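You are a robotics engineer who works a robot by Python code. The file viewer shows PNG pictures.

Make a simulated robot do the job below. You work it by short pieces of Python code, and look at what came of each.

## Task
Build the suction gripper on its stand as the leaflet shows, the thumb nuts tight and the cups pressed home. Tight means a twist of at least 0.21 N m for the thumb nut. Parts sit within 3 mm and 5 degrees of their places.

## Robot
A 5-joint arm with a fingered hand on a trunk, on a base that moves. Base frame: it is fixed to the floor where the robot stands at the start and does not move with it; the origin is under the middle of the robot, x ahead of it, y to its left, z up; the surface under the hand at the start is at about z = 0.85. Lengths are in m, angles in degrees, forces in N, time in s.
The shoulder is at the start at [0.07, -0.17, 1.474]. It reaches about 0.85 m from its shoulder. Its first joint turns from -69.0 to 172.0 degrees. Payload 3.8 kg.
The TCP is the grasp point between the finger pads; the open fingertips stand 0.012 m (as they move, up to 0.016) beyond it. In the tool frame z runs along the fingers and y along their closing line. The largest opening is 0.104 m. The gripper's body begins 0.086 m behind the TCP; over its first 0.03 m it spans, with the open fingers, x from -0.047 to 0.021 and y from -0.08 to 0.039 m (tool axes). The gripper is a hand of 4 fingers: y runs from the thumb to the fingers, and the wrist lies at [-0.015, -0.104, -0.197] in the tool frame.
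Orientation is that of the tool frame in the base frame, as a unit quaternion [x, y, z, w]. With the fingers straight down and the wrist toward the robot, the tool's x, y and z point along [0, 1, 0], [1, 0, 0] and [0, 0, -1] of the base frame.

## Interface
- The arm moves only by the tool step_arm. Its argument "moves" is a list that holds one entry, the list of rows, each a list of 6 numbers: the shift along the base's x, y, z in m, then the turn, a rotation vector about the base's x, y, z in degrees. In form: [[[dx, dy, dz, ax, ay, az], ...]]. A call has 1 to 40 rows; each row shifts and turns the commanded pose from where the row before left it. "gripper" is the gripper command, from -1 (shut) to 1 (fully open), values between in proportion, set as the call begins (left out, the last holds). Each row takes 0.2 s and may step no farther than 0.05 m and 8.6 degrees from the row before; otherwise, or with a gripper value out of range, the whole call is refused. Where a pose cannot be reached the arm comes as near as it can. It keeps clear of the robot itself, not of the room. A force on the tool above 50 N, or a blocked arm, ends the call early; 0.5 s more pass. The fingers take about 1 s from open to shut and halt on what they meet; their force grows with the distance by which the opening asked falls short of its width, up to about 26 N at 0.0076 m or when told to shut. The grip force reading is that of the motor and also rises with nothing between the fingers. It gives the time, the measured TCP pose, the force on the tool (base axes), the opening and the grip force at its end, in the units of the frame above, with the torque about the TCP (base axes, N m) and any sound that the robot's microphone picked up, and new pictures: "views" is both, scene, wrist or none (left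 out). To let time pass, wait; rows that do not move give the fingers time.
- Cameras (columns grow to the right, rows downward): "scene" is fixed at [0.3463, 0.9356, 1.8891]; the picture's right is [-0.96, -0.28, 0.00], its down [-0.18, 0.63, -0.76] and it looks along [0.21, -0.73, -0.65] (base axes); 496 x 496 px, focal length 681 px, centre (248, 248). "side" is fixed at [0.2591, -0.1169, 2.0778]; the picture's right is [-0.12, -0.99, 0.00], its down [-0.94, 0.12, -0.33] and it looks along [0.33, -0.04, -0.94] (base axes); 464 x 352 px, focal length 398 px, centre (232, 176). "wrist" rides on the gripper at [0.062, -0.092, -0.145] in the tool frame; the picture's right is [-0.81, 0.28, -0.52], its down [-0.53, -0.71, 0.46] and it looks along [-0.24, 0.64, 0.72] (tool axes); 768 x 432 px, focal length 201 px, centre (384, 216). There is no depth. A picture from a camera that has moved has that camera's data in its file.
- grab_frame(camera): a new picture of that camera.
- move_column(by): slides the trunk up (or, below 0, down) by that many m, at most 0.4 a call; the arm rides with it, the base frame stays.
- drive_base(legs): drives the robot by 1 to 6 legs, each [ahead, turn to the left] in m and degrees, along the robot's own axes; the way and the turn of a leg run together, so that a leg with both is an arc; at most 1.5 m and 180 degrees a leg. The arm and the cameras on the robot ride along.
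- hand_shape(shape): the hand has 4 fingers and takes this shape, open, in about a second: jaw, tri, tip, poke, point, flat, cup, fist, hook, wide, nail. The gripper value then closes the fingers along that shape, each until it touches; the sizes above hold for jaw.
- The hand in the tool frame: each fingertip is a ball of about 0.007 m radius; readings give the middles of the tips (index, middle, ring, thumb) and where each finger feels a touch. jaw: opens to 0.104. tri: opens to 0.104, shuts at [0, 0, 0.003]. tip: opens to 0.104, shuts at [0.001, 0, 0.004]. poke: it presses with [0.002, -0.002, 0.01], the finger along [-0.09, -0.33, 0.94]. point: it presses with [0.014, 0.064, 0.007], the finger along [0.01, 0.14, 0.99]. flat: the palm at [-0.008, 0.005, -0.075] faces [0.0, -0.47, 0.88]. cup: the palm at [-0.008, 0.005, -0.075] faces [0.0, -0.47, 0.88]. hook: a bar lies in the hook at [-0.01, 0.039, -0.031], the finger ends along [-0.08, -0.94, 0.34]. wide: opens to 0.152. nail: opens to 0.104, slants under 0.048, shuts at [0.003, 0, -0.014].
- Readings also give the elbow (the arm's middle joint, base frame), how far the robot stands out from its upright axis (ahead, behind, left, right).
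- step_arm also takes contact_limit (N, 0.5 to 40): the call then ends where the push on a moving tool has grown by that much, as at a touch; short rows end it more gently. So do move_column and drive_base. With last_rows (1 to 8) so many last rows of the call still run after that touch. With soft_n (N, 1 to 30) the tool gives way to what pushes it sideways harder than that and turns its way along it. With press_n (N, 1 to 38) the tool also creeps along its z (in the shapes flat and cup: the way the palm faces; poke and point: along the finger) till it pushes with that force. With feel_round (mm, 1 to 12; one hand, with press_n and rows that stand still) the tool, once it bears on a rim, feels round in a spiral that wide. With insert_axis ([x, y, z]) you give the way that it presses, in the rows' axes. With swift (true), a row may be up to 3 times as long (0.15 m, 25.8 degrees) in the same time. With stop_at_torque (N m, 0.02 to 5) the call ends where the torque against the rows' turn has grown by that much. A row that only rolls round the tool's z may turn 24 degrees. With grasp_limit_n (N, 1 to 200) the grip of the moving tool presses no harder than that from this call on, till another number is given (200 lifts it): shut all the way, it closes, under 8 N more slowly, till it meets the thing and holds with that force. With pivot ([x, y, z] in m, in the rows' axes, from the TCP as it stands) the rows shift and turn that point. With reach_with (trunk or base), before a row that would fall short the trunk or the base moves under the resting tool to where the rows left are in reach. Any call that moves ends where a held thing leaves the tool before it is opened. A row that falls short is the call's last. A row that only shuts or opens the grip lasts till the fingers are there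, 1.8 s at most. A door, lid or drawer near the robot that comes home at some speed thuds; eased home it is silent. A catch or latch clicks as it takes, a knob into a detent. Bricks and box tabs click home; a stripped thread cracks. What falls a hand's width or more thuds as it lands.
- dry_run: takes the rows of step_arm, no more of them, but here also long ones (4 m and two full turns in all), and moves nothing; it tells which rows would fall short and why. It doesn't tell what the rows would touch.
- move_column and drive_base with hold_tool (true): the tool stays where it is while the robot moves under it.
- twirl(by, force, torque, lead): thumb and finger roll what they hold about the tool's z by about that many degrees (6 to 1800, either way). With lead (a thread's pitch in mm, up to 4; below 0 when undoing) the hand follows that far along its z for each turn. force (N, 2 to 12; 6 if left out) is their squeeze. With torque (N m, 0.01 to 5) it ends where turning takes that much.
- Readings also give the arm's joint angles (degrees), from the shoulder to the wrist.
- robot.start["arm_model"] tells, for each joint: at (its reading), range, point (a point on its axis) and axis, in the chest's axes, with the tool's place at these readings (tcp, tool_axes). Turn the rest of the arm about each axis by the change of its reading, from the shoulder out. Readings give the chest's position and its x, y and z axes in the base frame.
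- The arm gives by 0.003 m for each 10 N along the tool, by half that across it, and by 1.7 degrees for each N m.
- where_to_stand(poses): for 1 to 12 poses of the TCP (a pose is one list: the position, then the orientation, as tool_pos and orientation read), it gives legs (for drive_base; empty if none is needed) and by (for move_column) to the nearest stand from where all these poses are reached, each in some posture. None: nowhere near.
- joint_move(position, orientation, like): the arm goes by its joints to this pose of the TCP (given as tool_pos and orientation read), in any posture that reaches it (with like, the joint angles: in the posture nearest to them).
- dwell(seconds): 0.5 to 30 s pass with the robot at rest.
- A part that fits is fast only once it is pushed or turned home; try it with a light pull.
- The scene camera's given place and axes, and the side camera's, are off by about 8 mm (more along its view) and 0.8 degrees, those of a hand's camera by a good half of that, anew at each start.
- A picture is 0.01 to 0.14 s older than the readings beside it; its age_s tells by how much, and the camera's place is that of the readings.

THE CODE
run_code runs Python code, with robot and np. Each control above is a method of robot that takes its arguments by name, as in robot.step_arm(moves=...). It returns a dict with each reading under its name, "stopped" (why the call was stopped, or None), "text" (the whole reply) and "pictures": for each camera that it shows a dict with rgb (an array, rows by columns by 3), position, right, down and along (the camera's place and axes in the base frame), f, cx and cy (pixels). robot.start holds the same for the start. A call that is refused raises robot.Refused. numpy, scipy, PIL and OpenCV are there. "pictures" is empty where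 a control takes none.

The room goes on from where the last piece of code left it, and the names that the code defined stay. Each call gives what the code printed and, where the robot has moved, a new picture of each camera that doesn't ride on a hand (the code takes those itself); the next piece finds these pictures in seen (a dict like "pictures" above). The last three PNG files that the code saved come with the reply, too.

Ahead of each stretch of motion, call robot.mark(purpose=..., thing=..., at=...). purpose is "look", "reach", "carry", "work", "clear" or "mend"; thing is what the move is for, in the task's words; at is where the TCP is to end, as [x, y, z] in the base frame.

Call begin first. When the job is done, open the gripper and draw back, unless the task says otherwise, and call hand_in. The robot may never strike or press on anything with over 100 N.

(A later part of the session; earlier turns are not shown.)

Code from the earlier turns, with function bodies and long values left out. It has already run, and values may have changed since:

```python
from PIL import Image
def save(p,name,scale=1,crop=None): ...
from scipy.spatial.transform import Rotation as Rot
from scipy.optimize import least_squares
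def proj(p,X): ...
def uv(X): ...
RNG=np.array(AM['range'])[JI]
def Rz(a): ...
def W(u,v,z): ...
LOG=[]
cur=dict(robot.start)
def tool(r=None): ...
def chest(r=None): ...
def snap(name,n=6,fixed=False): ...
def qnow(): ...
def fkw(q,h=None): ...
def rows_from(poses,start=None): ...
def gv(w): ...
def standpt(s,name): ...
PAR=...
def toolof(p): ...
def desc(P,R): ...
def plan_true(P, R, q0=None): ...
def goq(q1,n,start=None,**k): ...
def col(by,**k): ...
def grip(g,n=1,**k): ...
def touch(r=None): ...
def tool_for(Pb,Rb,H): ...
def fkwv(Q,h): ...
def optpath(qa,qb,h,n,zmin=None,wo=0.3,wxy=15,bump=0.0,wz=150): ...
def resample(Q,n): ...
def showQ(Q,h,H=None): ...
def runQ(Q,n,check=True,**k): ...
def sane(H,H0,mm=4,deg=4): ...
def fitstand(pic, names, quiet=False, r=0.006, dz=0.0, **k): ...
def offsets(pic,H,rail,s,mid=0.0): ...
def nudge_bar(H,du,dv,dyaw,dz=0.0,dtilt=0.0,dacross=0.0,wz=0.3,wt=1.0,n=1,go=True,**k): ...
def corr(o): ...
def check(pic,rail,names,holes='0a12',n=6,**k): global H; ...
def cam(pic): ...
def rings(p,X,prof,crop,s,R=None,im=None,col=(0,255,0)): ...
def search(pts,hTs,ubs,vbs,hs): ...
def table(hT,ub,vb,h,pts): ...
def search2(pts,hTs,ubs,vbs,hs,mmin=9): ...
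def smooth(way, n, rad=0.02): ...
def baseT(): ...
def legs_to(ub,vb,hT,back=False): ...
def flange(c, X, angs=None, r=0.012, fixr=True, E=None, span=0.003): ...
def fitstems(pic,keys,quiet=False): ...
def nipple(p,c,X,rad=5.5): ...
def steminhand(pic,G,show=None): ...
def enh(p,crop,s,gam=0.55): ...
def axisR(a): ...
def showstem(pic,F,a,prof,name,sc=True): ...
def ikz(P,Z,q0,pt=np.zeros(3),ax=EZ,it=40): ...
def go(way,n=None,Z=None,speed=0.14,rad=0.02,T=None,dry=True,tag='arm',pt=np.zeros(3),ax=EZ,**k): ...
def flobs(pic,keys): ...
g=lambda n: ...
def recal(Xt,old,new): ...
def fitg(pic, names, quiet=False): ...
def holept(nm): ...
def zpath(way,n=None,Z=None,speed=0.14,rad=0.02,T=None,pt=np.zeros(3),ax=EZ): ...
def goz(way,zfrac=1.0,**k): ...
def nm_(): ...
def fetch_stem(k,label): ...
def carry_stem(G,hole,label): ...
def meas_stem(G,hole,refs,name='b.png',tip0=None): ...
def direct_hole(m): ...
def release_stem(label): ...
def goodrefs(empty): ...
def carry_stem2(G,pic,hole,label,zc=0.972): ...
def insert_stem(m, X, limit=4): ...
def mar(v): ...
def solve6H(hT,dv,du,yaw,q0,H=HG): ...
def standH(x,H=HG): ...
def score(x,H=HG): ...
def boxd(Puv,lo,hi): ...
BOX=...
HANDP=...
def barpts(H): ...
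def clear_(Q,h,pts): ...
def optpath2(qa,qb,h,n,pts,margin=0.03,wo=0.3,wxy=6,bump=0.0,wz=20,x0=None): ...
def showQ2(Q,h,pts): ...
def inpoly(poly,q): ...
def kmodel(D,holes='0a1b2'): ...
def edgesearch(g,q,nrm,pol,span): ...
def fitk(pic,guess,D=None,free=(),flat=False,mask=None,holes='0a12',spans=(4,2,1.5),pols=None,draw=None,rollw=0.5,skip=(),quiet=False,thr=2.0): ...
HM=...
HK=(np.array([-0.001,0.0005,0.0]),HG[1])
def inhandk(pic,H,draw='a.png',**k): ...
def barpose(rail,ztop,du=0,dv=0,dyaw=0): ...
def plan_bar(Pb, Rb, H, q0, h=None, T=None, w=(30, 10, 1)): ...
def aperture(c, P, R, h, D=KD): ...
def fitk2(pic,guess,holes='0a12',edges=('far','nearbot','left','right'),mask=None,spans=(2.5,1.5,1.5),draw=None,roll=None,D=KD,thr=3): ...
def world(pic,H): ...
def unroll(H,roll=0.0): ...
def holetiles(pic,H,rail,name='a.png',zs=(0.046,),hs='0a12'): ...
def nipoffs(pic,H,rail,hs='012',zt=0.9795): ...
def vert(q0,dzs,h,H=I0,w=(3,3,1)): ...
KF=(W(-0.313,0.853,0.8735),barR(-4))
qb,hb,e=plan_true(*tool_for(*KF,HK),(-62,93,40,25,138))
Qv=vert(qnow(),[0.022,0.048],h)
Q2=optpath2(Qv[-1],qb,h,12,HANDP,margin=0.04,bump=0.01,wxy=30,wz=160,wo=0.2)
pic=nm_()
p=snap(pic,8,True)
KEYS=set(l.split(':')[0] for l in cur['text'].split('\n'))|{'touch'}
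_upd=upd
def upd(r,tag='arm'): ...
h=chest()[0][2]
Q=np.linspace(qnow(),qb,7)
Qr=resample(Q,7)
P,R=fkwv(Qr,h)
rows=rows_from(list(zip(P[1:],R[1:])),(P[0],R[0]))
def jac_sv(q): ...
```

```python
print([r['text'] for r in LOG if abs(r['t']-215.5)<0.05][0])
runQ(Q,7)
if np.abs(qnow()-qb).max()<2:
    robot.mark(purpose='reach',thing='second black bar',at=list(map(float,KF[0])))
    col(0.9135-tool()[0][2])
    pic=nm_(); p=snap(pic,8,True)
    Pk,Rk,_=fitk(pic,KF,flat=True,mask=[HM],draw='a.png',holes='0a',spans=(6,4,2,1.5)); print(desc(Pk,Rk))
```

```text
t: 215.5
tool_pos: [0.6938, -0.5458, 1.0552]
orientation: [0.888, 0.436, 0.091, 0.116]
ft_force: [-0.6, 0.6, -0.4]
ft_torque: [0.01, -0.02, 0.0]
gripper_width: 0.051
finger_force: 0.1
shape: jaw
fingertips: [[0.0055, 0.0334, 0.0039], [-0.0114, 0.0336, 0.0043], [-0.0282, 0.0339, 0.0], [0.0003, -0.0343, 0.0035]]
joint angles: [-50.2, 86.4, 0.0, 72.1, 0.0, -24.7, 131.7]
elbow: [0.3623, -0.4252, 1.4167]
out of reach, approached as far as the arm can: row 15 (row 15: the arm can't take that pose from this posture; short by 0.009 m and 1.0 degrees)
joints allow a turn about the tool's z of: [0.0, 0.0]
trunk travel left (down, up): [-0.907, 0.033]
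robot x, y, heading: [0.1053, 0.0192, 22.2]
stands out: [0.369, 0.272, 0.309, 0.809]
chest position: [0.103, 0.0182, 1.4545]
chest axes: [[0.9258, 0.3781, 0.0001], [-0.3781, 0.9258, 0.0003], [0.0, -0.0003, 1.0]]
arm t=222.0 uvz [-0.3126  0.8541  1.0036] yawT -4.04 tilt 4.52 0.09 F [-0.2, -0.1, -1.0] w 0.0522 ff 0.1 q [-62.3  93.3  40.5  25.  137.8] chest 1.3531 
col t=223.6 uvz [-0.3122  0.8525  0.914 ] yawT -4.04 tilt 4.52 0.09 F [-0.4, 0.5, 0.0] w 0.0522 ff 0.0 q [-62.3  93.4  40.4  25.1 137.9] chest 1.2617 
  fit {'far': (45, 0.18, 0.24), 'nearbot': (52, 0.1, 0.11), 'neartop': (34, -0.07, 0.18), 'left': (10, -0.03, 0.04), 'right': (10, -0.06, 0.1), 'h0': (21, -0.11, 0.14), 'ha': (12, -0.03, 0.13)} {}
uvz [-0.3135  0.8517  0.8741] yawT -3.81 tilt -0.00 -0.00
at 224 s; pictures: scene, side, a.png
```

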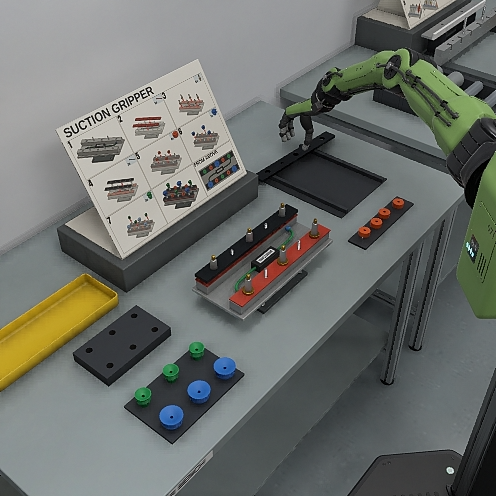

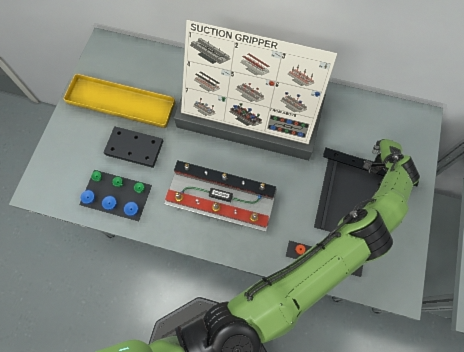

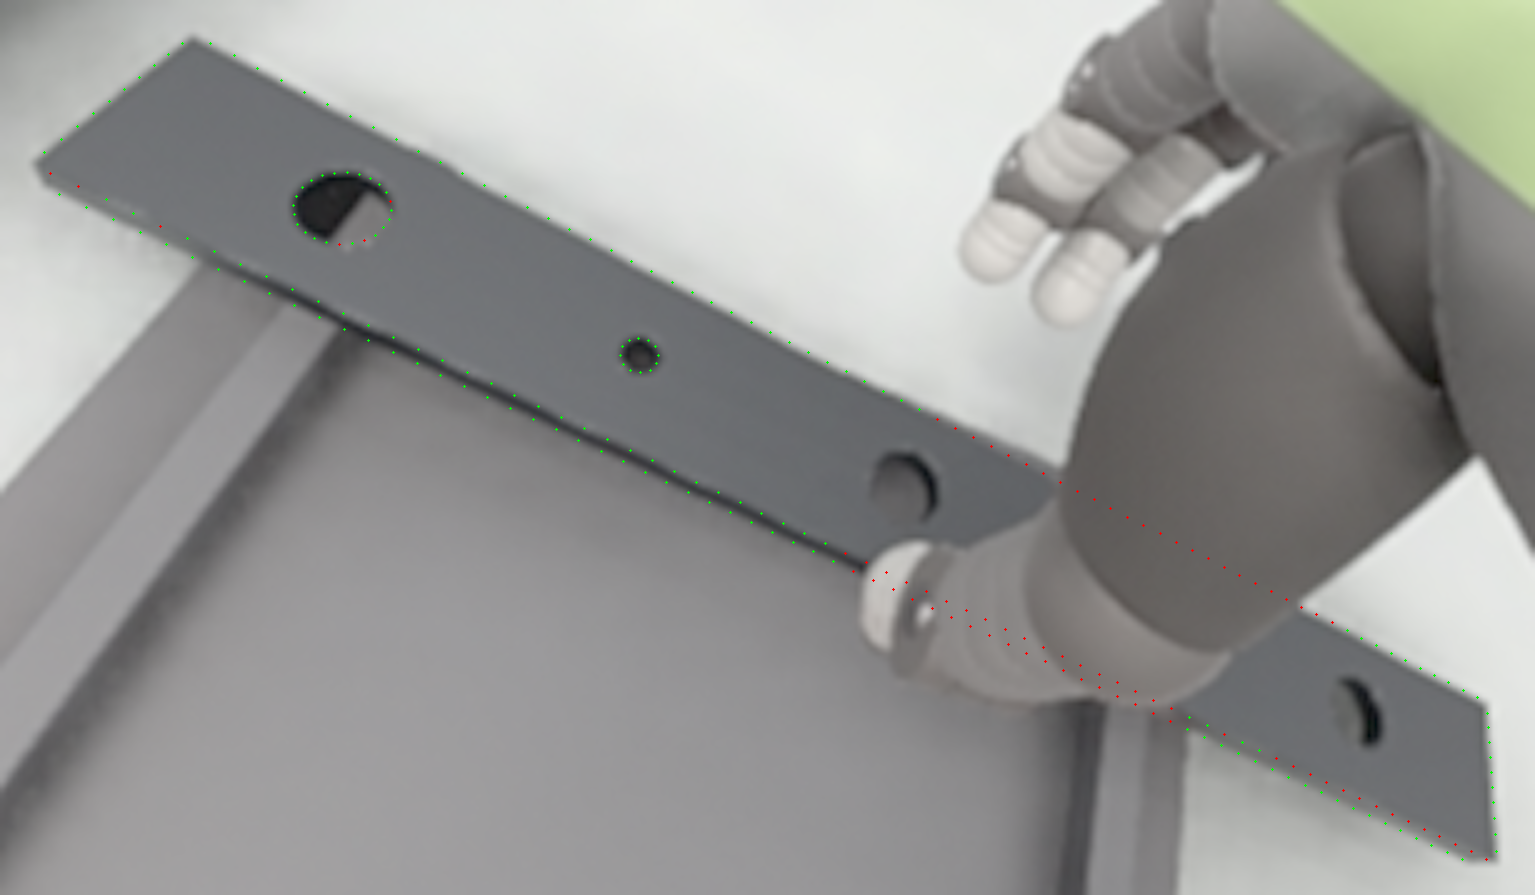

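```python
Pt,Rt=toolof(p); Pg,Rg=tool_for(Pk,Rk,HK); d=uv(Pg-Pt); print(d*1000, np.degrees(Rot.from_matrix(Rt.T@Rk).as_rotvec()))
assert np.abs(d[:2]).max()<0.003
col(d[2]-0.0005)
pic=nm_(); p=snap(pic,4); Pt,Rt=toolof(p)
P2,R2,_=fitk(pic,(Pk,Rk),flat=True,mask=[np.array([(345,268),(372,262),(372,215),(430,190),(500,190),(500,300),(448,300),(425,318),(385,318),(355,308)])],holes='0a'); print(desc(P2,R2))
Hn=(Rt.T@(P2-Pt),Rt.T@R2); print('bar in tool',Hn[0],np.degrees(Rot.from_matrix(Hn[1]).as_rotvec()))
if abs(Hn[0][2]-0.0003)<0.0013:
    grip(gv(0.0245),2)
    pic=nm_(); p=snap(pic,6); Image.fromarray(enh(p,(330,215,430,315),10,0.5)).save('b.png')
```

```text
[ -1.8486  -0.7184 -40.5414] [ 0.2161 -4.7349 -0.3676]
col t=224.8 uvz [-0.3136  0.8529  0.8741] yawT -4.04 tilt 4.52 0.09 F [0.1, -0.1, 0.4] w 0.0522 ff 0.0 q [-62.3  93.4  40.4  25.1 137.9] chest 1.2217 
  fit {'nearbot': (48, 0.03, 0.09), 'neartop': (46, -0.11, 0.24), 'far': (32, 0.07, 0.09), 'left': (10, -0.06, 0.07), 'right': (8, 0.02, 0.03), 'h0': (22, -0.15, 0.29), 'ha': (12, -0.15, 0.35)} {}
uvz [-0.3122  0.8539  0.8733] yawT -3.83 tilt 0.00 -0.00
bar in tool [-0.0025  0.     -0.0007] [ 0.1917 -4.7896 -0.3815]
grip t=226.2 uvz [-0.3124  0.8539  0.872 ] yawT -4.04 tilt 4.62 0.15 F [0.2, 0.1, -0.1] w 0.028 ff 16.7 q [-62.2  93.3  40.6  24.9 137.8] chest 1.2216 
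   >> mean force: [0.1, -0.16, 0.11]
   tips [[0.0052, 0.0204, 0.0042], [-0.0109, 0.0217, 0.0039], [-0.0272, 0.0209, 0.0], [0.0012, -0.0217, 0.0016]] {'touch': [[0.0059, 0.0165, 0.0039], [-0.0116, 0.0158, 0.0042], [-0.0269, 0.016, -0.0001], [0.0001, -0.017, 0.0022]]}
at 226 s; pictures: scene, side, b.png
```

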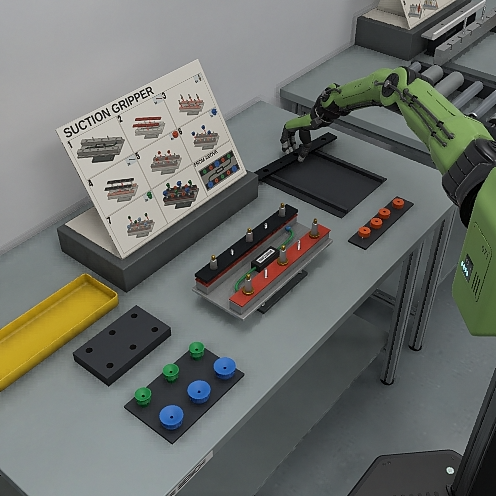

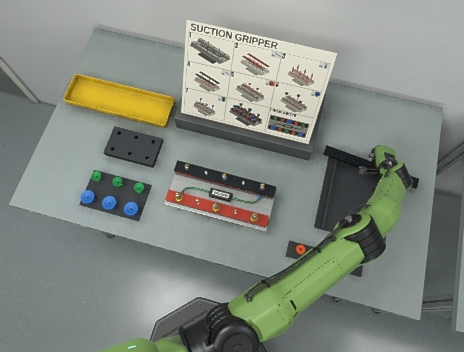

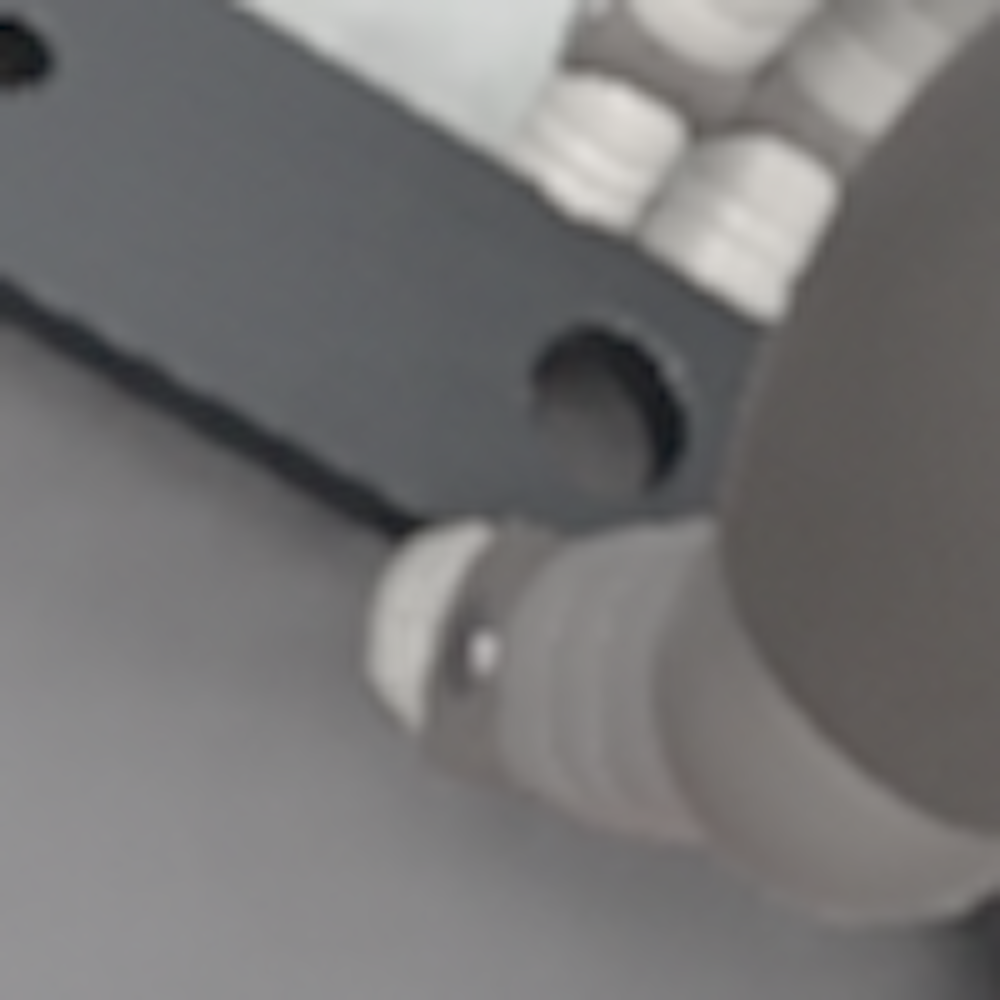

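```python
def svs(Q):
    n=len(Q); Qa=np.vstack([Q]+[Q+np.eye(5)[i]*0.01 for i in range(5)]); P,R=fkwv(Qa,1.4); P=P.reshape(6,n,3);R=R.reshape(6,n,3,3)
    J=np.stack([np.c_[(P[i+1]-P[0])*1000,Rot.from_matrix(R[i+1]@R[0].transpose(0,2,1)).as_rotvec()*300]/0.01 for i in range(5)],1)
    return np.linalg.svd(J,compute_uv=False)[:,-1]
def optpath3(qa,qb,h,n,pts,margin=0.03,wo=0.3,wxy=6,bump=0.0,wz=20,svmin=1.4,x0=None):
    s=np.linspace(0,1,n+1); (Pa,Pb),(Ra,Rb)=fkwv(np.array([qa,qb]),h)
    Pref=Pa+(Pb-Pa)*s[:,None]; Pref[:,2]+=bump*np.sin(np.pi*s)
    rv=Rot.from_matrix(Rb@Ra.T).as_rotvec(); Rref=Rot.from_rotvec(s[:,None]*rv).as_matrix()@Ra
    de=clear_(np.array([qa,qb]),h,pts).min(1); M=np.minimum(margin,np.minimum(de[0]+0.25*s[:,None],de[1]+0.25*(1-s[:,None])))
    def f(x):
        Q=np.vstack([qa,x.reshape(-1,5),qb]); P,R=fkwv(Q,h)
        eo=np.degrees(Rot.from_matrix(R@Rref.transpose(0,2,1)).as_rotvec())*[1,1,0.6]
        r=[(np.diff(Q,2,axis=0)*n*n/60).ravel(),(eo*wo).ravel(),((P-Pref)*[wxy,wxy,wz]).ravel(),(np.diff(P,2,axis=0)*n*n*4).ravel()]
        r.append((np.clip(M[:,None]-clear_(Q,h,pts),0,None)*1500).ravel()); r.append(np.clip(svmin-svs(Q),0,None)*20)
        return np.concatenate(r)
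    if x0 is None: x0=np.linspace(qa,qb,n+1)[1:-1]
    lo=np.tile(RNG[:,0]+1.5,n-1);hi=np.tile(RNG[:,1]-1.5,n-1)
    so=least_squares(f,np.clip(x0.ravel(),lo+1e-3,hi-1e-3),bounds=(lo,hi),max_nfev=80)
    return np.vstack([qa,so.x.reshape(-1,5),qb])
def showQ2(Q,h,pts):
    C=clear_(Q,h,pts).min(1)
    for q,P,R,c_,s_ in zip(Q,*fkwv(Q,h),C,svs(Q)): print(q.round(0),desc(P,R),(c_*1000).round(0),'sv %.1f'%s_)
Hg=(np.array([-0.0025,0.0003,-0.0007]),Rot.from_rotvec(np.radians([0,-5.2,1.0])).as_matrix())
qb,hb,e=plan_true(*tool_for(*barpose('N',0.9945),Hg),(-10,28,135,-98,58)); print(qb,hb,e)
pts=np.vstack([HANDP[[0,1,2]]*[1,0.8,1],HANDP[3:],barpts(Hg)])
BOX['frame']=((-0.02,0.56,0.8),(0.26,0.85,0.981))
for h in (hb,1.44,1.486):
    print(h); Q=optpath3(qnow(),qb,h,12,pts,margin=0.03,wxy=15); showQ2(Q,h,pts)
```

```text
[-11.5088  28.1151 133.9448 -94.6704  58.2096] 1.381438560174751 2.3174586636400993e-13
1.381438560174751
[-62.  93.  41.  25. 138.] uvz [-0.3113  0.8532  1.0325] yawT -4.06 tilt 4.71 0.21 [145. 101.  33. 144. 214.] sv 2.1
[-63.  91.  47.  21. 135.] uvz [-0.2993  0.8236  0.9943] yawT -2.62 tilt 5.05 -2.65 [126.  61.  23. 106. 169.] sv 2.1
[-63.  90.  56.  15. 133.] uvz [-0.2657  0.7967  0.9597] yawT -0.06 tilt 5.79 -4.86 [ 93.  25.  28.  70. 116.] sv 2.0
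[-63.  90.  67.   3. 132.] uvz [-0.2299  0.7744  0.9308] yawT 0.15 tilt 4.61 -4.39 [57. 27. 52. 42. 77.] sv 1.7
[-62.  89.  79. -15. 133.] uvz [-0.2031  0.7593  0.9154] yawT -5.38 tilt 3.08 0.17 [30. 27. 52. 27. 70.] sv 1.2
[-59.  85.  90. -37. 135.] uvz [-0.1924  0.7385  0.9138] yawT -15.40 tilt 1.64 7.33 [22. 20. 45. 21. 77.] sv 0.6
[-55.  79. 102. -61. 135.] uvz [-0.1896  0.7086  0.9271] yawT -26.07 tilt 0.27 14.77 [29. 24. 49. 30. 77.] sv 0.5
[-48.  74. 110. -82. 134.] uvz [-0.1819  0.6899  0.9582] yawT -38.15 tilt 1.62 21.82 [37. 29. 43. 62. 80.] sv 1.1
[-39.  68. 117. -98. 129.] uvz [-0.1558  0.6764  0.9921] yawT -46.74 tilt 3.47 24.59 [24. 62. 43. 95. 73.] sv 1.5
[ -29.   63.  125. -107.  119.] uvz [-0.0975  0.6625  1.0181] yawT -45.40 tilt 4.27 20.67 [ 26.  96.  60. 122.  70.] sv 1.6
[ -21.   54.  131. -107.  102.] uvz [-0.0273  0.6404  1.0251] yawT -34.28 tilt 3.16 13.01 [ 28. 118. 101. 132.  69.] sv 1.6
[ -15.   43.  134. -103.   81.] uvz [0.0475 0.6094 1.0148] yawT -17.53 tilt 3.16 5.16 [ 21. 164. 170. 125.  62.] sv 1.7
[-12.  28. 134. -95.  58.] uvz [0.1224 0.5712 0.9938] yawT 1.18 tilt 5.19 -0.00 [  2. 200. 203. 106.  43.] sv 2.0
1.44
[-62.  93.  41.  25. 138.] uvz [-0.3113  0.8532  1.091 ] yawT -4.06 tilt 4.71 0.21 [173. 158.  33. 203. 244.] sv 2.1
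[-64.  92.  45.  23. 138.] uvz [-0.3091  0.8257  1.0603] yawT -4.71 tilt 5.57 -3.05 [156. 129.  34. 171. 210.] sv 2.1
[-64.  90.  49.  21. 139.] uvz [-0.302   0.8002  1.0331] yawT -5.55 tilt 6.79 -5.63 [139. 103.  29. 143. 179.] sv 2.1
[-64.  88.  55.  17. 139.] uvz [-0.2852  0.7807  1.0105] yawT -6.67 tilt 8.80 -7.02 [118.  83.  29. 117. 150.] sv 2.1
[-62.  86.  61.  11. 140.] uvz [-0.2578  0.7701  0.9934] yawT -8.52 tilt 11.81 -6.71 [ 90.  74.  31.  92. 128.] sv 1.9
[-58.  84.  68.   3. 140.] uvz [-0.2209  0.7658  0.9817] yawT -10.63 tilt 15.26 -4.91 [ 56.  66.  30.  71. 115.] sv 1.8
[-53.  81.  76.  -7. 138.] uvz [-0.1758  0.7644  0.9765] yawT -12.59 tilt 18.28 -1.71 [ 27.  62.  28.  59. 106.] sv 1.5
[-46.  77.  86. -21. 133.] uvz [-0.1239  0.7615  0.9804] yawT -13.81 tilt 19.51 2.84 [29. 54. 27. 59. 90.] sv 1.3
[-39.  72.  97. -36. 123.] uvz [-0.063   0.7527  0.9979] yawT -13.09 tilt 19.03 7.80 [29. 72. 30. 76. 62.] sv 1.1
[-31.  65. 108. -51. 110.] uvz [-0.0055  0.7296  1.0202] yawT -11.49 tilt 16.83 11.32 [ 24. 105.  55. 103.  67.] sv 1.1
[-24.  55. 118. -65.  94.] uvz [0.0419 0.6881 1.0338] yawT -9.30 tilt 13.37 11.20 [ 36. 145.  95. 126.  74.] sv 1.3
[-17.  42. 127. -80.  77.] uvz [0.0837 0.6339 1.043 ] yawT -5.35 tilt 9.06 7.29 [ 48. 191. 146. 148.  89.] sv 1.6
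[-12.  28. 134. -95.  58.] uvz [0.1224 0.5712 1.0524] yawT 1.18 tilt 5.19 -0.00 [ 61. 233. 203. 164. 101.] sv 2.0
1.486
[-62.  93.  41.  25. 138.] uvz [-0.3113  0.8532  1.137 ] yawT -4.06 tilt 4.71 0.21 [204. 203.  33. 249. 274.] sv 2.1
[-62.  91.  47.  19. 133.] uvz [-0.3105  0.8304  1.1022] yawT -2.81 tilt 3.06 -0.11 [177. 164.  35. 214. 232.] sv 2.0
[-60.  88.  53.  12. 129.] uvz [-0.3011  0.8091  1.0714] yawT -1.74 tilt 2.06 -0.01 [150. 130.  28. 181. 192.] sv 1.8
[-58.  85.  60.   5. 125.] uvz [-0.275   0.7926  1.0463] yawT -0.87 tilt 2.58 0.85 [116. 105.  30. 158. 153.] sv 1.7
[-54.  82.  68.  -3. 121.] uvz [-0.2365  0.7793  1.0277] yawT -0.41 tilt 4.00 2.43 [ 74.  93.  44. 139. 117.] sv 1.5
[-50.  78.  77. -12. 116.] uvz [-0.1898  0.7666  1.0159] yawT -0.39 tilt 5.74 4.49 [ 35.  90.  57. 126.  96.] sv 1.4
[-45.  74.  85. -22. 111.] uvz [-0.139   0.7522  1.0111] yawT -0.78 tilt 7.24 6.69 [ 30.  85.  30. 120.  85.] sv 1.3
[-39.  69.  94. -32. 105.] uvz [-0.0883  0.7341  1.0128] yawT -1.38 tilt 7.94 8.58 [ 29.  96.  46. 121.  75.] sv 1.3
[-34.  62. 103. -44.  97.] uvz [-0.0405  0.7104  1.0194] yawT -2.07 tilt 7.69 9.57 [ 30. 118.  71. 128.  65.] sv 1.3
[-29.  55. 111. -57.  88.] uvz [0.0043 0.6817 1.0316] yawT -2.56 tilt 6.85 9.30 [ 36. 148.  99. 140.  77.] sv 1.4
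[-23.  46. 120. -69.  79.] uvz [0.0462 0.6485 1.0492] yawT -2.50 tilt 5.84 7.55 [ 54. 184. 131. 158.  95.] sv 1.6
[-17.  37. 127. -82.  69.] uvz [0.0855 0.6114 1.0717] yawT -1.43 tilt 5.13 4.35 [ 78. 224. 166. 182. 119.] sv 1.8
[-12.  28. 134. -95.  58.] uvz [0.1224 0.5712 1.0984] yawT 1.18 tilt 5.19 -0.00 [107. 265. 203. 210. 147.] sv 2.0
at 226 s; pictures: none, as the robot has not moved
```

```python
robot.mark(purpose='carry',thing='second black bar',at=list(map(float,W(0.1204,0.5717,0.948))))
col(1.486-chest()[0][2]); touch()
pic=nm_(); p=snap(pic,8,True); Hk=inhandk(pic,Hg,holes=''); H1=unroll(fitk2(pic,world(pic,Hk),holes='0a2'))
sane(H1,Hg)
qb,hb,e=plan_true(*tool_for(*barpose('N',0.9945),H1),qb); print(qb,hb,e)
h=chest()[0][2]; pts=np.vstack([HANDP[[0,1,2]]*[1,0.8,1],HANDP[3:],barpts(H1)])
Q=optpath3(qnow(),qb,h,12,pts,margin=0.03,wxy=15,x0=Q[1:-1]); print((clear_(Q,h,pts).min((0,1))*1000).round(0),svs(Q).min())
assert clear_(Q,h,pts).min()>0.024
runQ(Q,24); touch(); print(qnow()-qb)
```

```text
col t=229.8 uvz [-0.3132  0.8533  1.1353] yawT -4.04 tilt 4.52 0.09 F [0.8, 1.0, -2.0] w 0.0281 ff 12.6 q [-62.3  93.3  40.6  24.9 137.8] chest 1.4866 
   touch [[0.0064, 0.0163, 0.0039], [-0.0111, 0.0158, 0.0034], [-0.0285, 0.0149, -0.0006], [0.0004, -0.0176, 0.0028]] {}
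  fit {'nearbot': (53, 0.07, 0.1), 'neartop': (39, -0.24, 0.43), 'far': (41, 0.04, 0.09), 'left': (10, -0.06, 0.17), 'right': (8, -0.06, 0.12)} {}
  in tool [-3.47 -0.25 -1.23] [ 1.08 -4.82  0.39] | world uvz [-0.315   0.8522  1.1365] yawT -4.67 tilt -0.07 -1.05
  fit {'nearbot': (53, -0.0, 0.1), 'far': (41, -0.02, 0.06), 'left': (10, -0.15, 0.18), 'right': (8, -0.46, 0.46), 'h0': (24, 0.13, 0.17), 'ha': (24, -0.39, 0.39), 'h2': (24, 0.01, 0.09)} bias -0.38
  in tool [-3.12 -0.51 -1.33] [-1.17 -4.91  0.36] | world uvz [-0.3146  0.852   1.1366] yawT -4.74 tilt -0.15 1.20
[-10.2995  28.1906 134.8532 -97.0531  57.8815] 1.3740844985211893 3.8251940721335444e-13
[ 29.  87.  27. 121.  64.] 1.3024778695518473
arm t=235.1 uvz [0.1209 0.5732 1.1089] yawT 0.60 tilt 4.74 0.14 F [0.2, 0.1, -2.7] w 0.0287 ff 14.7 q [-10.2  28.3 135.1 -97.3  58.1] chest 1.4859 
   touch [[0.006, 0.017, 0.0041], [-0.0108, 0.0161, 0.0043], [-0.0278, 0.0157, -0.0001], [0.0007, -0.018, 0.003]] {}
[ 0.0995  0.1094  0.2468 -0.2469  0.2185]
at 235 s; pictures: scene, side, a.png
```

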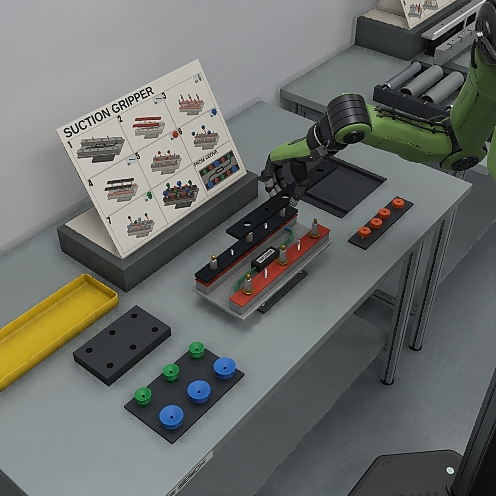

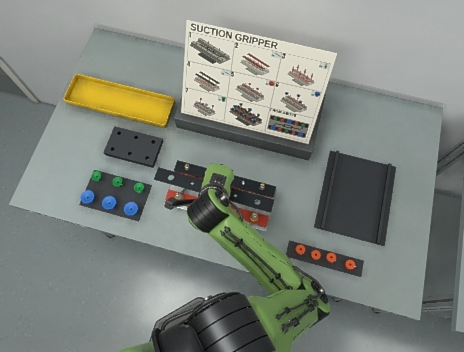

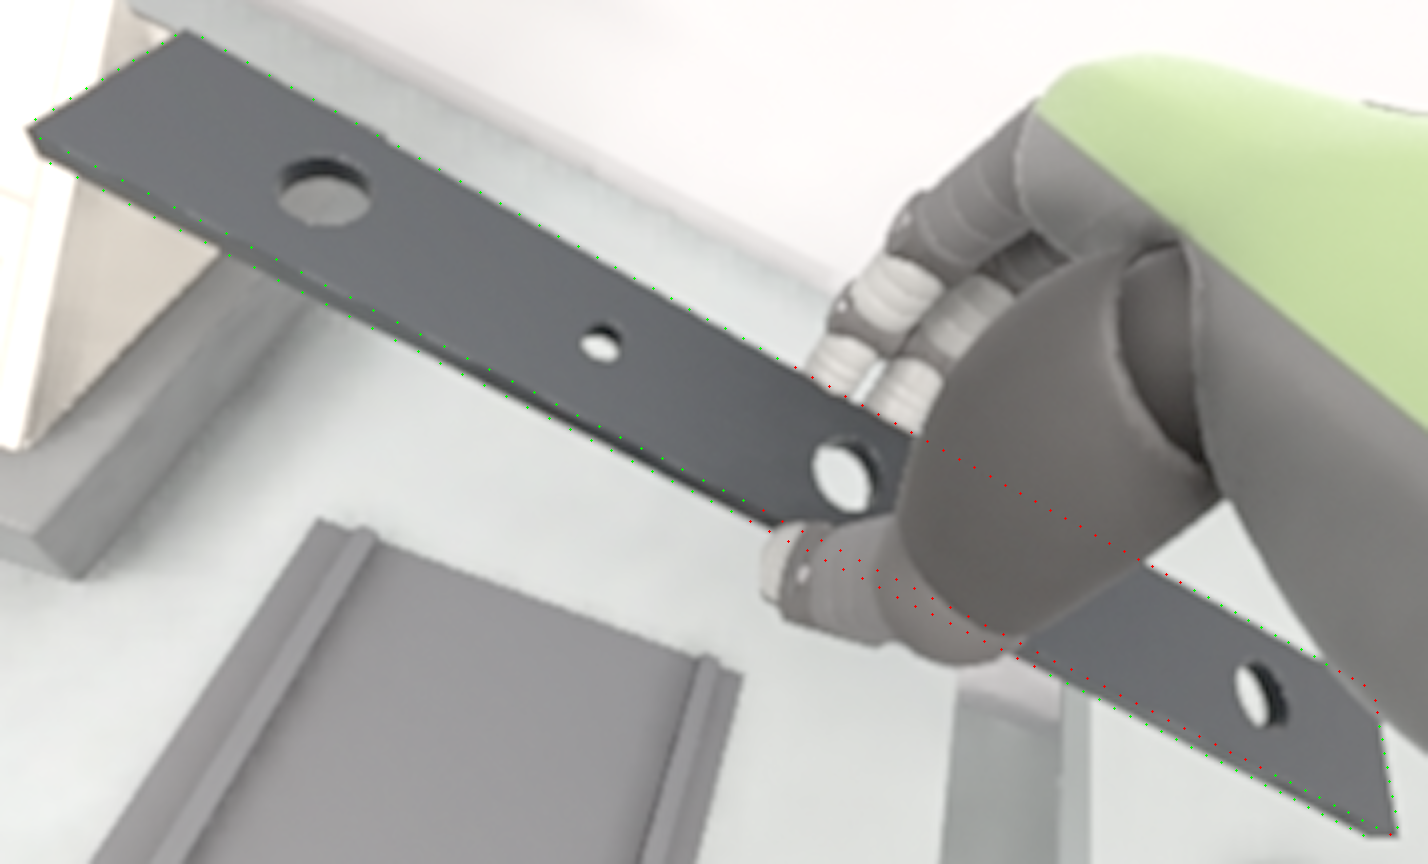

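```python
pic=nm_(); p=snap(pic,8,True); save(p,'b.png',2)
H2=unroll(fitk2(pic,world(pic,H1),holes='0a2')); Hk=inhandk(pic,H2,holes='',draw=None)
c=cam(pic); tiles=[]
for nm in ('N0','Na','N1','Nb','N2'):
    X=standpt(PAR['stand'],nm)+[0,0,0.0031]; q=proj(c,X+[0,0,0.02])[0]; w_=22
    x0=int(q[0])-w_; y0=min(int(q[1])-w_,432-2*w_); cr=(x0,y0,x0+2*w_,y0+2*w_); s_=9
    tiles.append(rings(c,X,[(0.012,0),(0.012,0.005),(0.0035,0.045)] if nm[1] in '012' else [(0.003,0),(0.0025,0.0233)],cr,s_,im=enh(p,cr,s_,0.8)))
Image.fromarray(np.hstack(tiles)).save('a.png')
```

```text
fit {'nearbot': (51, -0.04, 0.2), 'far': (42, -0.01, 0.08), 'right': (9, -0.22, 0.22), 'left': (9, -0.15, 0.26), 'h0': (24, -0.23, 0.23), 'ha': (21, -0.22, 0.25), 'h2': (24, 0.18, 0.21)} bias -0.27
  in tool [-3.38 -0.28 -1.16] [-0.76 -4.39  1.17] | world uvz [0.1198 0.5703 1.1082] yawT -0.74 tilt 0.48 0.96
  fit {'nearbot': (50, -0.04, 0.16), 'far': (43, -0.02, 0.07), 'neartop': (40, 0.22, 0.29), 'right': (9, -0.01, 0.08), 'left': (9, 0.02, 0.13)} {}
  in tool [-2.47  0.14 -0.69] [ 0.56 -4.74  1.43] | world uvz [0.1207 0.5708 1.1078] yawT -0.94 tilt 0.12 -0.37
at 235 s; pictures: b.png, a.png
```

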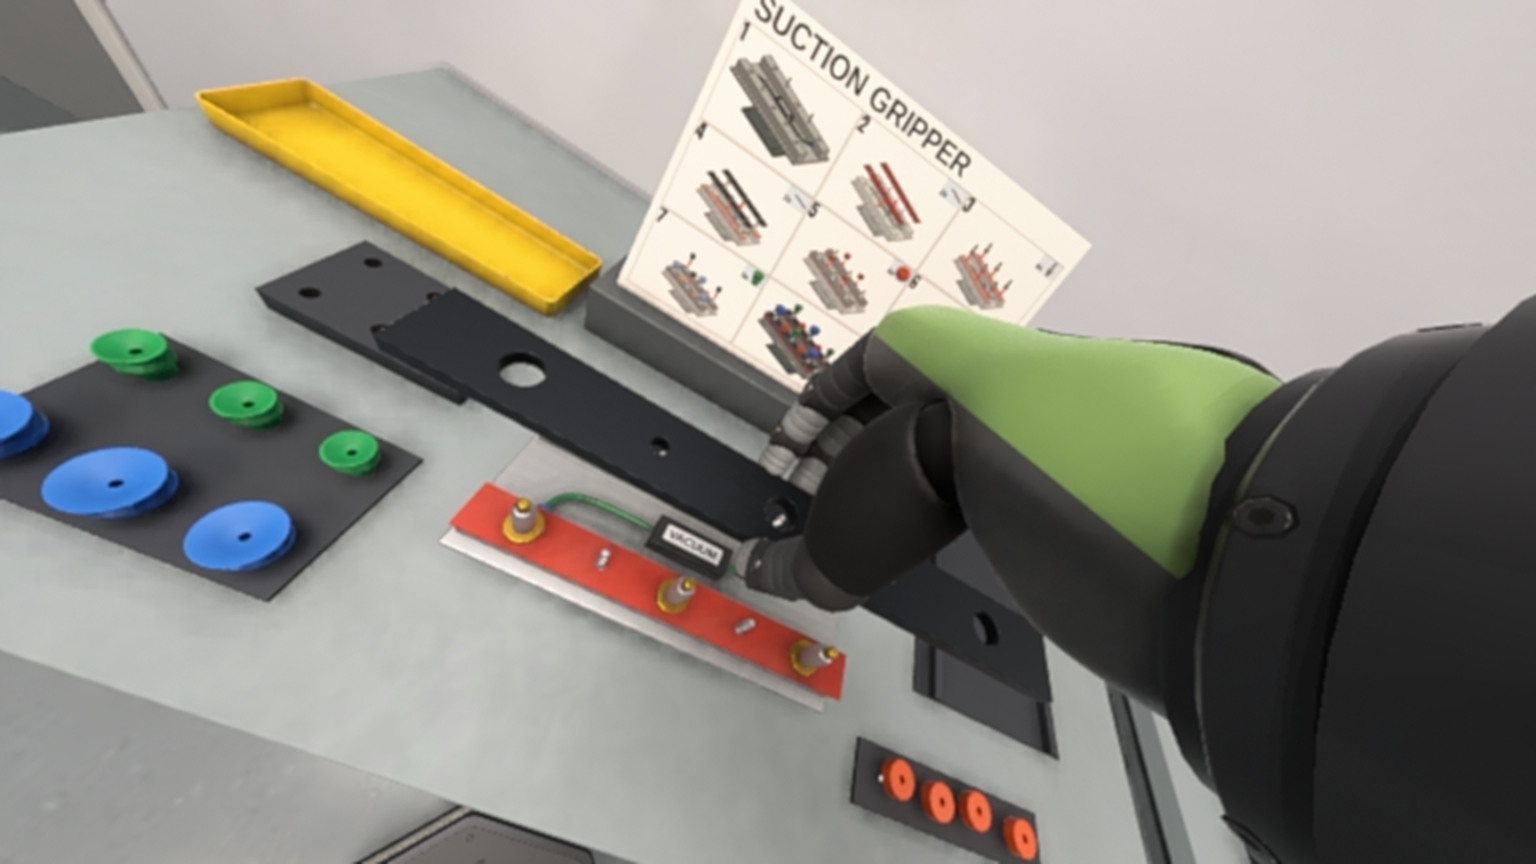

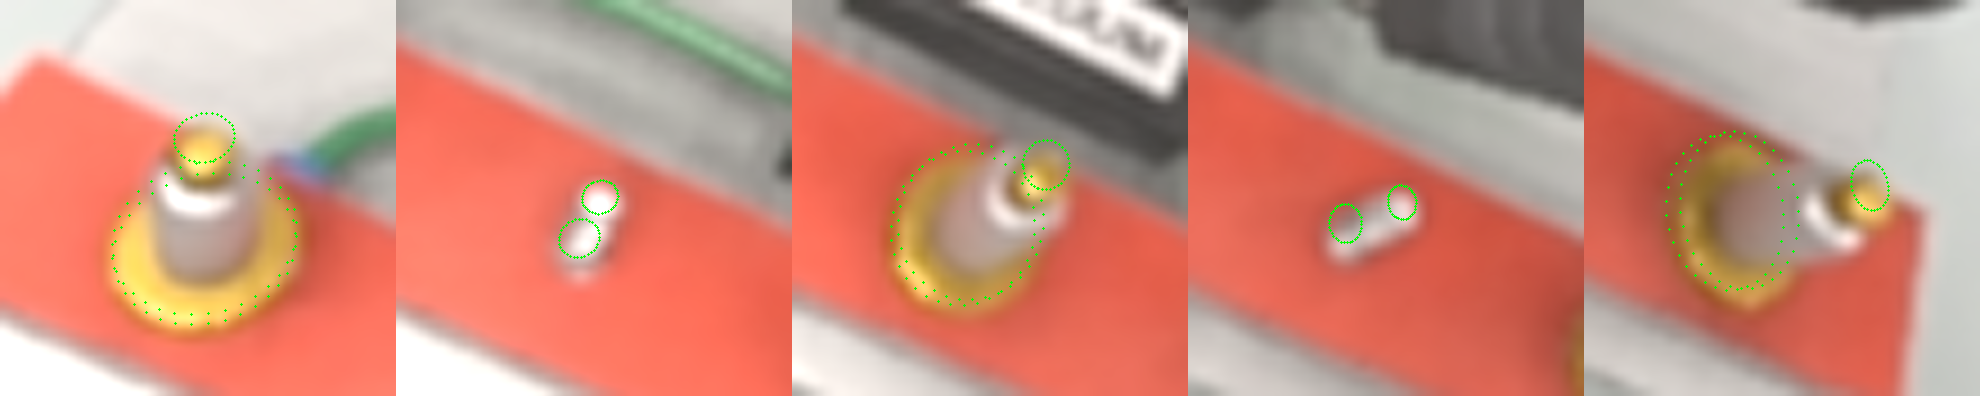

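```python
col(0.9945-1.108)
pic=nm_(); p=snap(pic,8,True)
H2=unroll(fitk2(pic,world(pic,unroll(Hk)),holes='0a12',edges=('far','nearbot','right','left'))); Hk=inhandk(pic,H2,holes='',draw='b.png')
c=cam(pic); tiles=[]
for nm in ('N0','Na','N1','N2','F0','Fa'):
    X=standpt(PAR['stand'],nm)+[0,0,0.0031]; q=proj(c,X+[0,0,0.02])[0]; w_=28
    x0=int(q[0])-w_; y0=min(int(q[1])-w_,432-2*w_); cr=(x0,y0,x0+2*w_,y0+2*w_); s_=10
    tiles.append(rings(c,X,[(0.012,0),(0.012,0.005),(0.0035,0.045)] if nm[1] in '012' else [(0.003,0),(0.0025,0.0233)],cr,s_,im=enh(p,cr,s_,0.7)))
Image.fromarray(np.vstack([np.hstack(tiles[:3]),np.hstack(tiles[3:])])).save('a.png')
```

```text
col t=237.0 uvz [0.1217 0.5715 0.9953] yawT 0.59 tilt 4.77 0.30 F [0.0, 0.4, -3.4] w 0.0287 ff 14.7 q [-10.1  28.3 135.2 -97.5  58. ] chest 1.3742 
  fit {'far': (39, -0.01, 0.08), 'nearbot': (48, -0.0, 0.09), 'left': (9, -0.1, 0.17), 'right': (9, -0.47, 0.47), 'h0': (24, -0.15, 0.16), 'ha': (24, 0.14, 0.24), 'h1': (16, -0.06, 0.16), 'h2': (24, -0.04, 0.08)} bias -0.30
  in tool [-3.08 -0.15 -0.99] [-1.09 -4.6   1.26] | world uvz [0.1207 0.5713 0.9954] yawT -0.83 tilt 0.41 1.30
  fit {'far': (39, 0.03, 0.09), 'neartop': (41, 0.07, 0.34), 'nearbot': (48, -0.01, 0.09), 'left': (9, -0.04, 0.1), 'right': (9, -0.03, 0.15)} {}
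  in tool [-3.5   0.02 -1.08] [ 1.13 -4.5   1.29] | world uvz [0.1203 0.5715 0.9955] yawT -0.75 tilt 0.49 -0.92
at 237 s; pictures: scene, side, b.png, a.png
```

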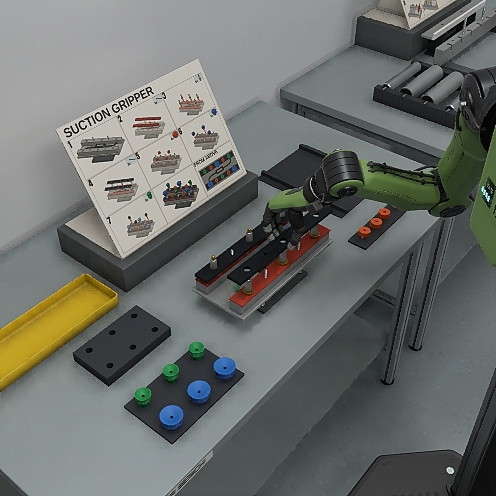

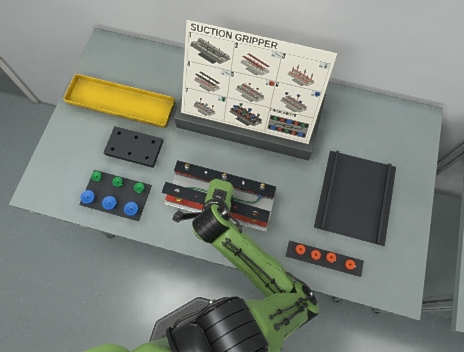

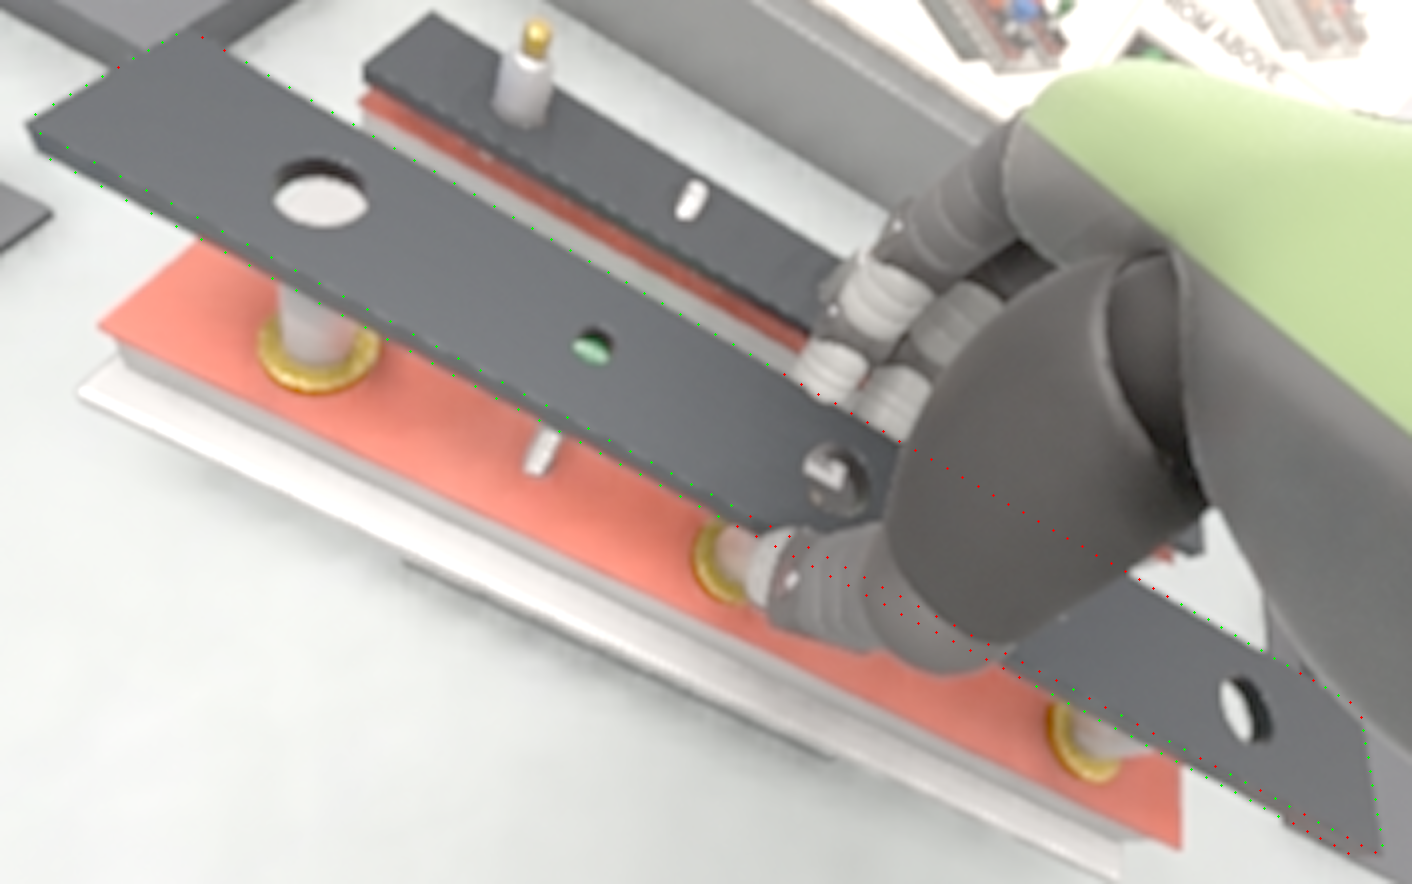

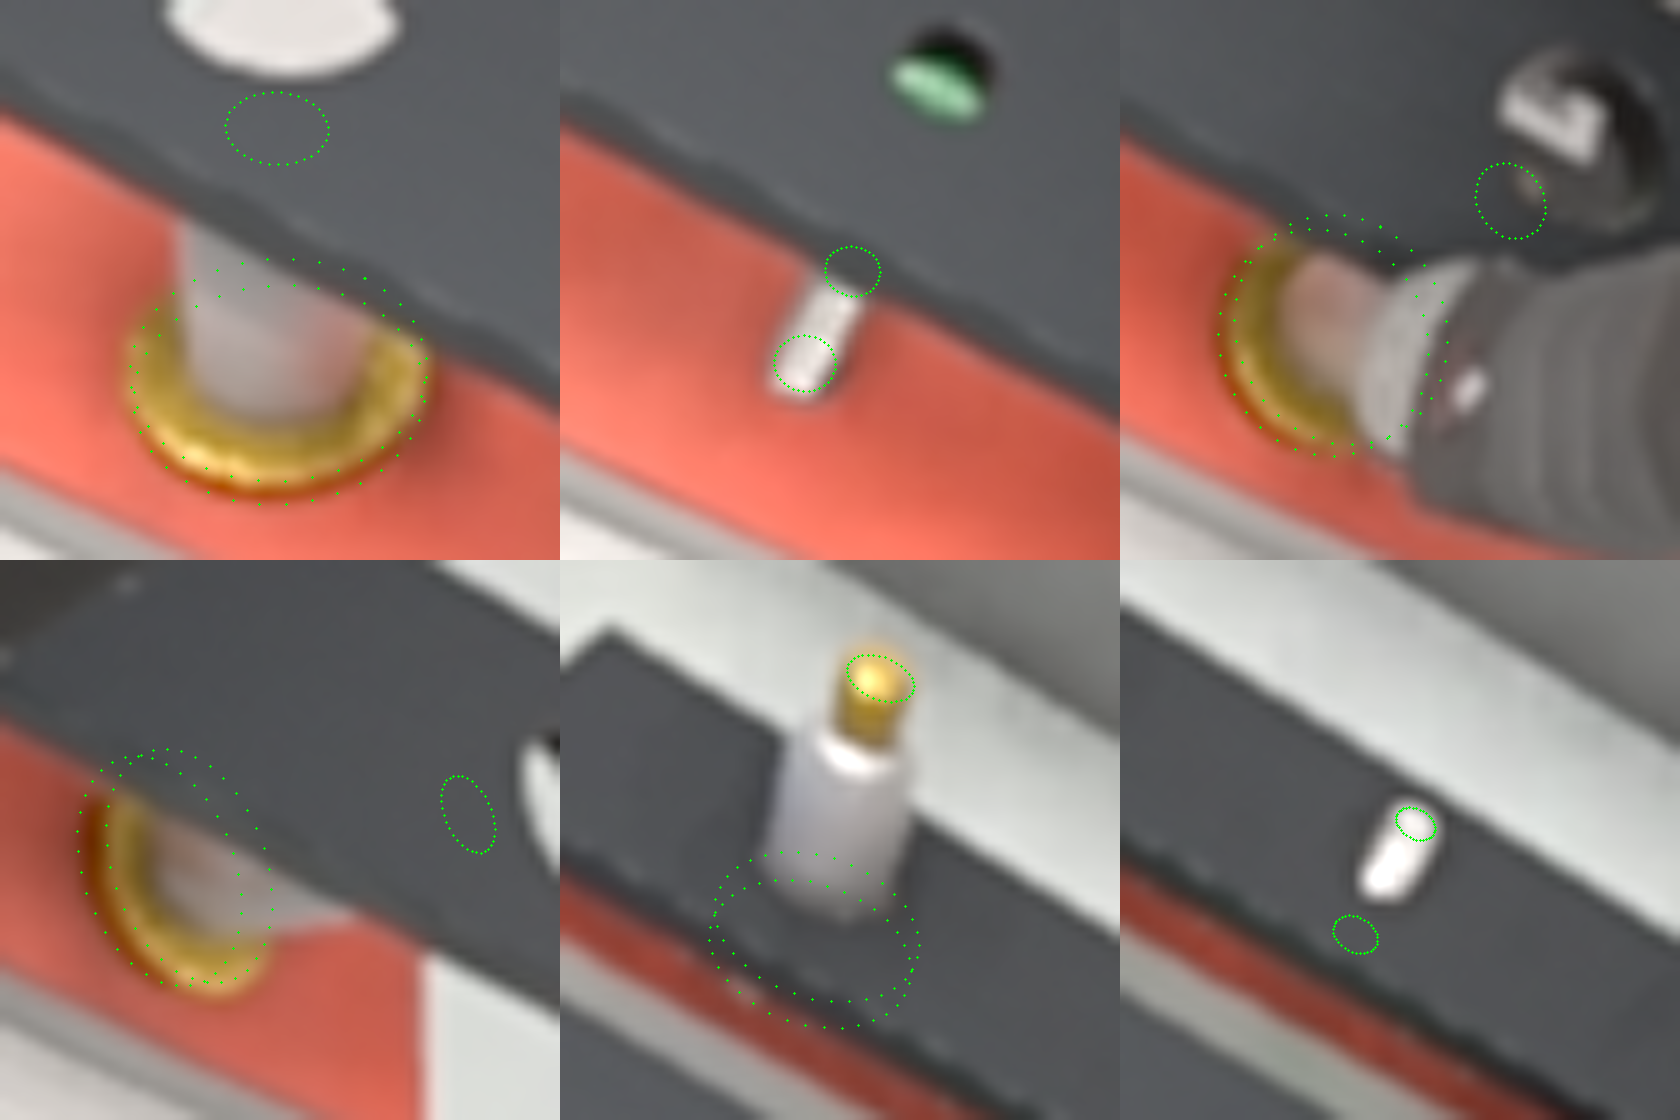

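```python
T=toolof(p)
q6,h6,e=plan_true(*tool_for(*barpose('N',0.9805,0,-0.0004),H2)); print(q6,h6-chest()[0][2])
qb,e=plan_bar(*barpose('N',0.9805,0.0,-0.0004),H2,qnow(),chest()[0][2],T); print(qb.round(2),qnow(),e.round(2))
if abs(e[5])<2.0:
    goq(qb,3,contact_limit=4); touch()
    pic=nm_(); p=snap(pic,8,True)
    print(desc(*world(pic,H2))); nipoffs(pic,H2,'N'); holetiles(pic,H2,'N')
```

```text
[-11.006   28.1628 134.1235 -95.5912  57.2943] -0.006386001502472594
[-11.35  27.85 133.15 -94.55  57.26] [-10.1  28.3 135.2 -97.5  58. ] [-0.    0.    0.   -0.    0.    0.42]
arm t=238.0 uvz [0.1199 0.5718 0.9804] yawT 1.71 tilt 4.27 -0.55 F [0.2, 0.2, -2.5] w 0.0287 ff 14.9 q [-11.2  27.9 133.  -94.7  57. ] chest 1.3742 
   touch [[0.0057, 0.0172, 0.0039], [-0.0109, 0.0158, 0.0042], [-0.0274, 0.0163, 0.0001], [0.0004, -0.0176, 0.0027]] {}
uvz [0.1199 0.5719 0.9804] yawT 0.30 tilt -0.34 -0.42
  0 area 120 nipple-hole [ 0.53 -0.15 -0.26] across view -0.52 (dir [-0.8  0.6]) nipple-map [ 0.4 -0.2] hole-map [-0.14 -0.05]
  1 area 68 nipple-hole [ 1.38 -0.68 -0.94] across view -0.85 (dir [-0.86 -0.51]) nipple-map [ 1.02 -0.43] hole-map [-0.36  0.25]
  2 area 61 nipple-hole [ 0.16 -0.45 -1.61] across view 0.33 (dir [-0.46 -0.89]) nipple-map [-0.42  0.11] hole-map [-0.58  0.56]
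at 238 s; pictures: scene, side, a.png
```

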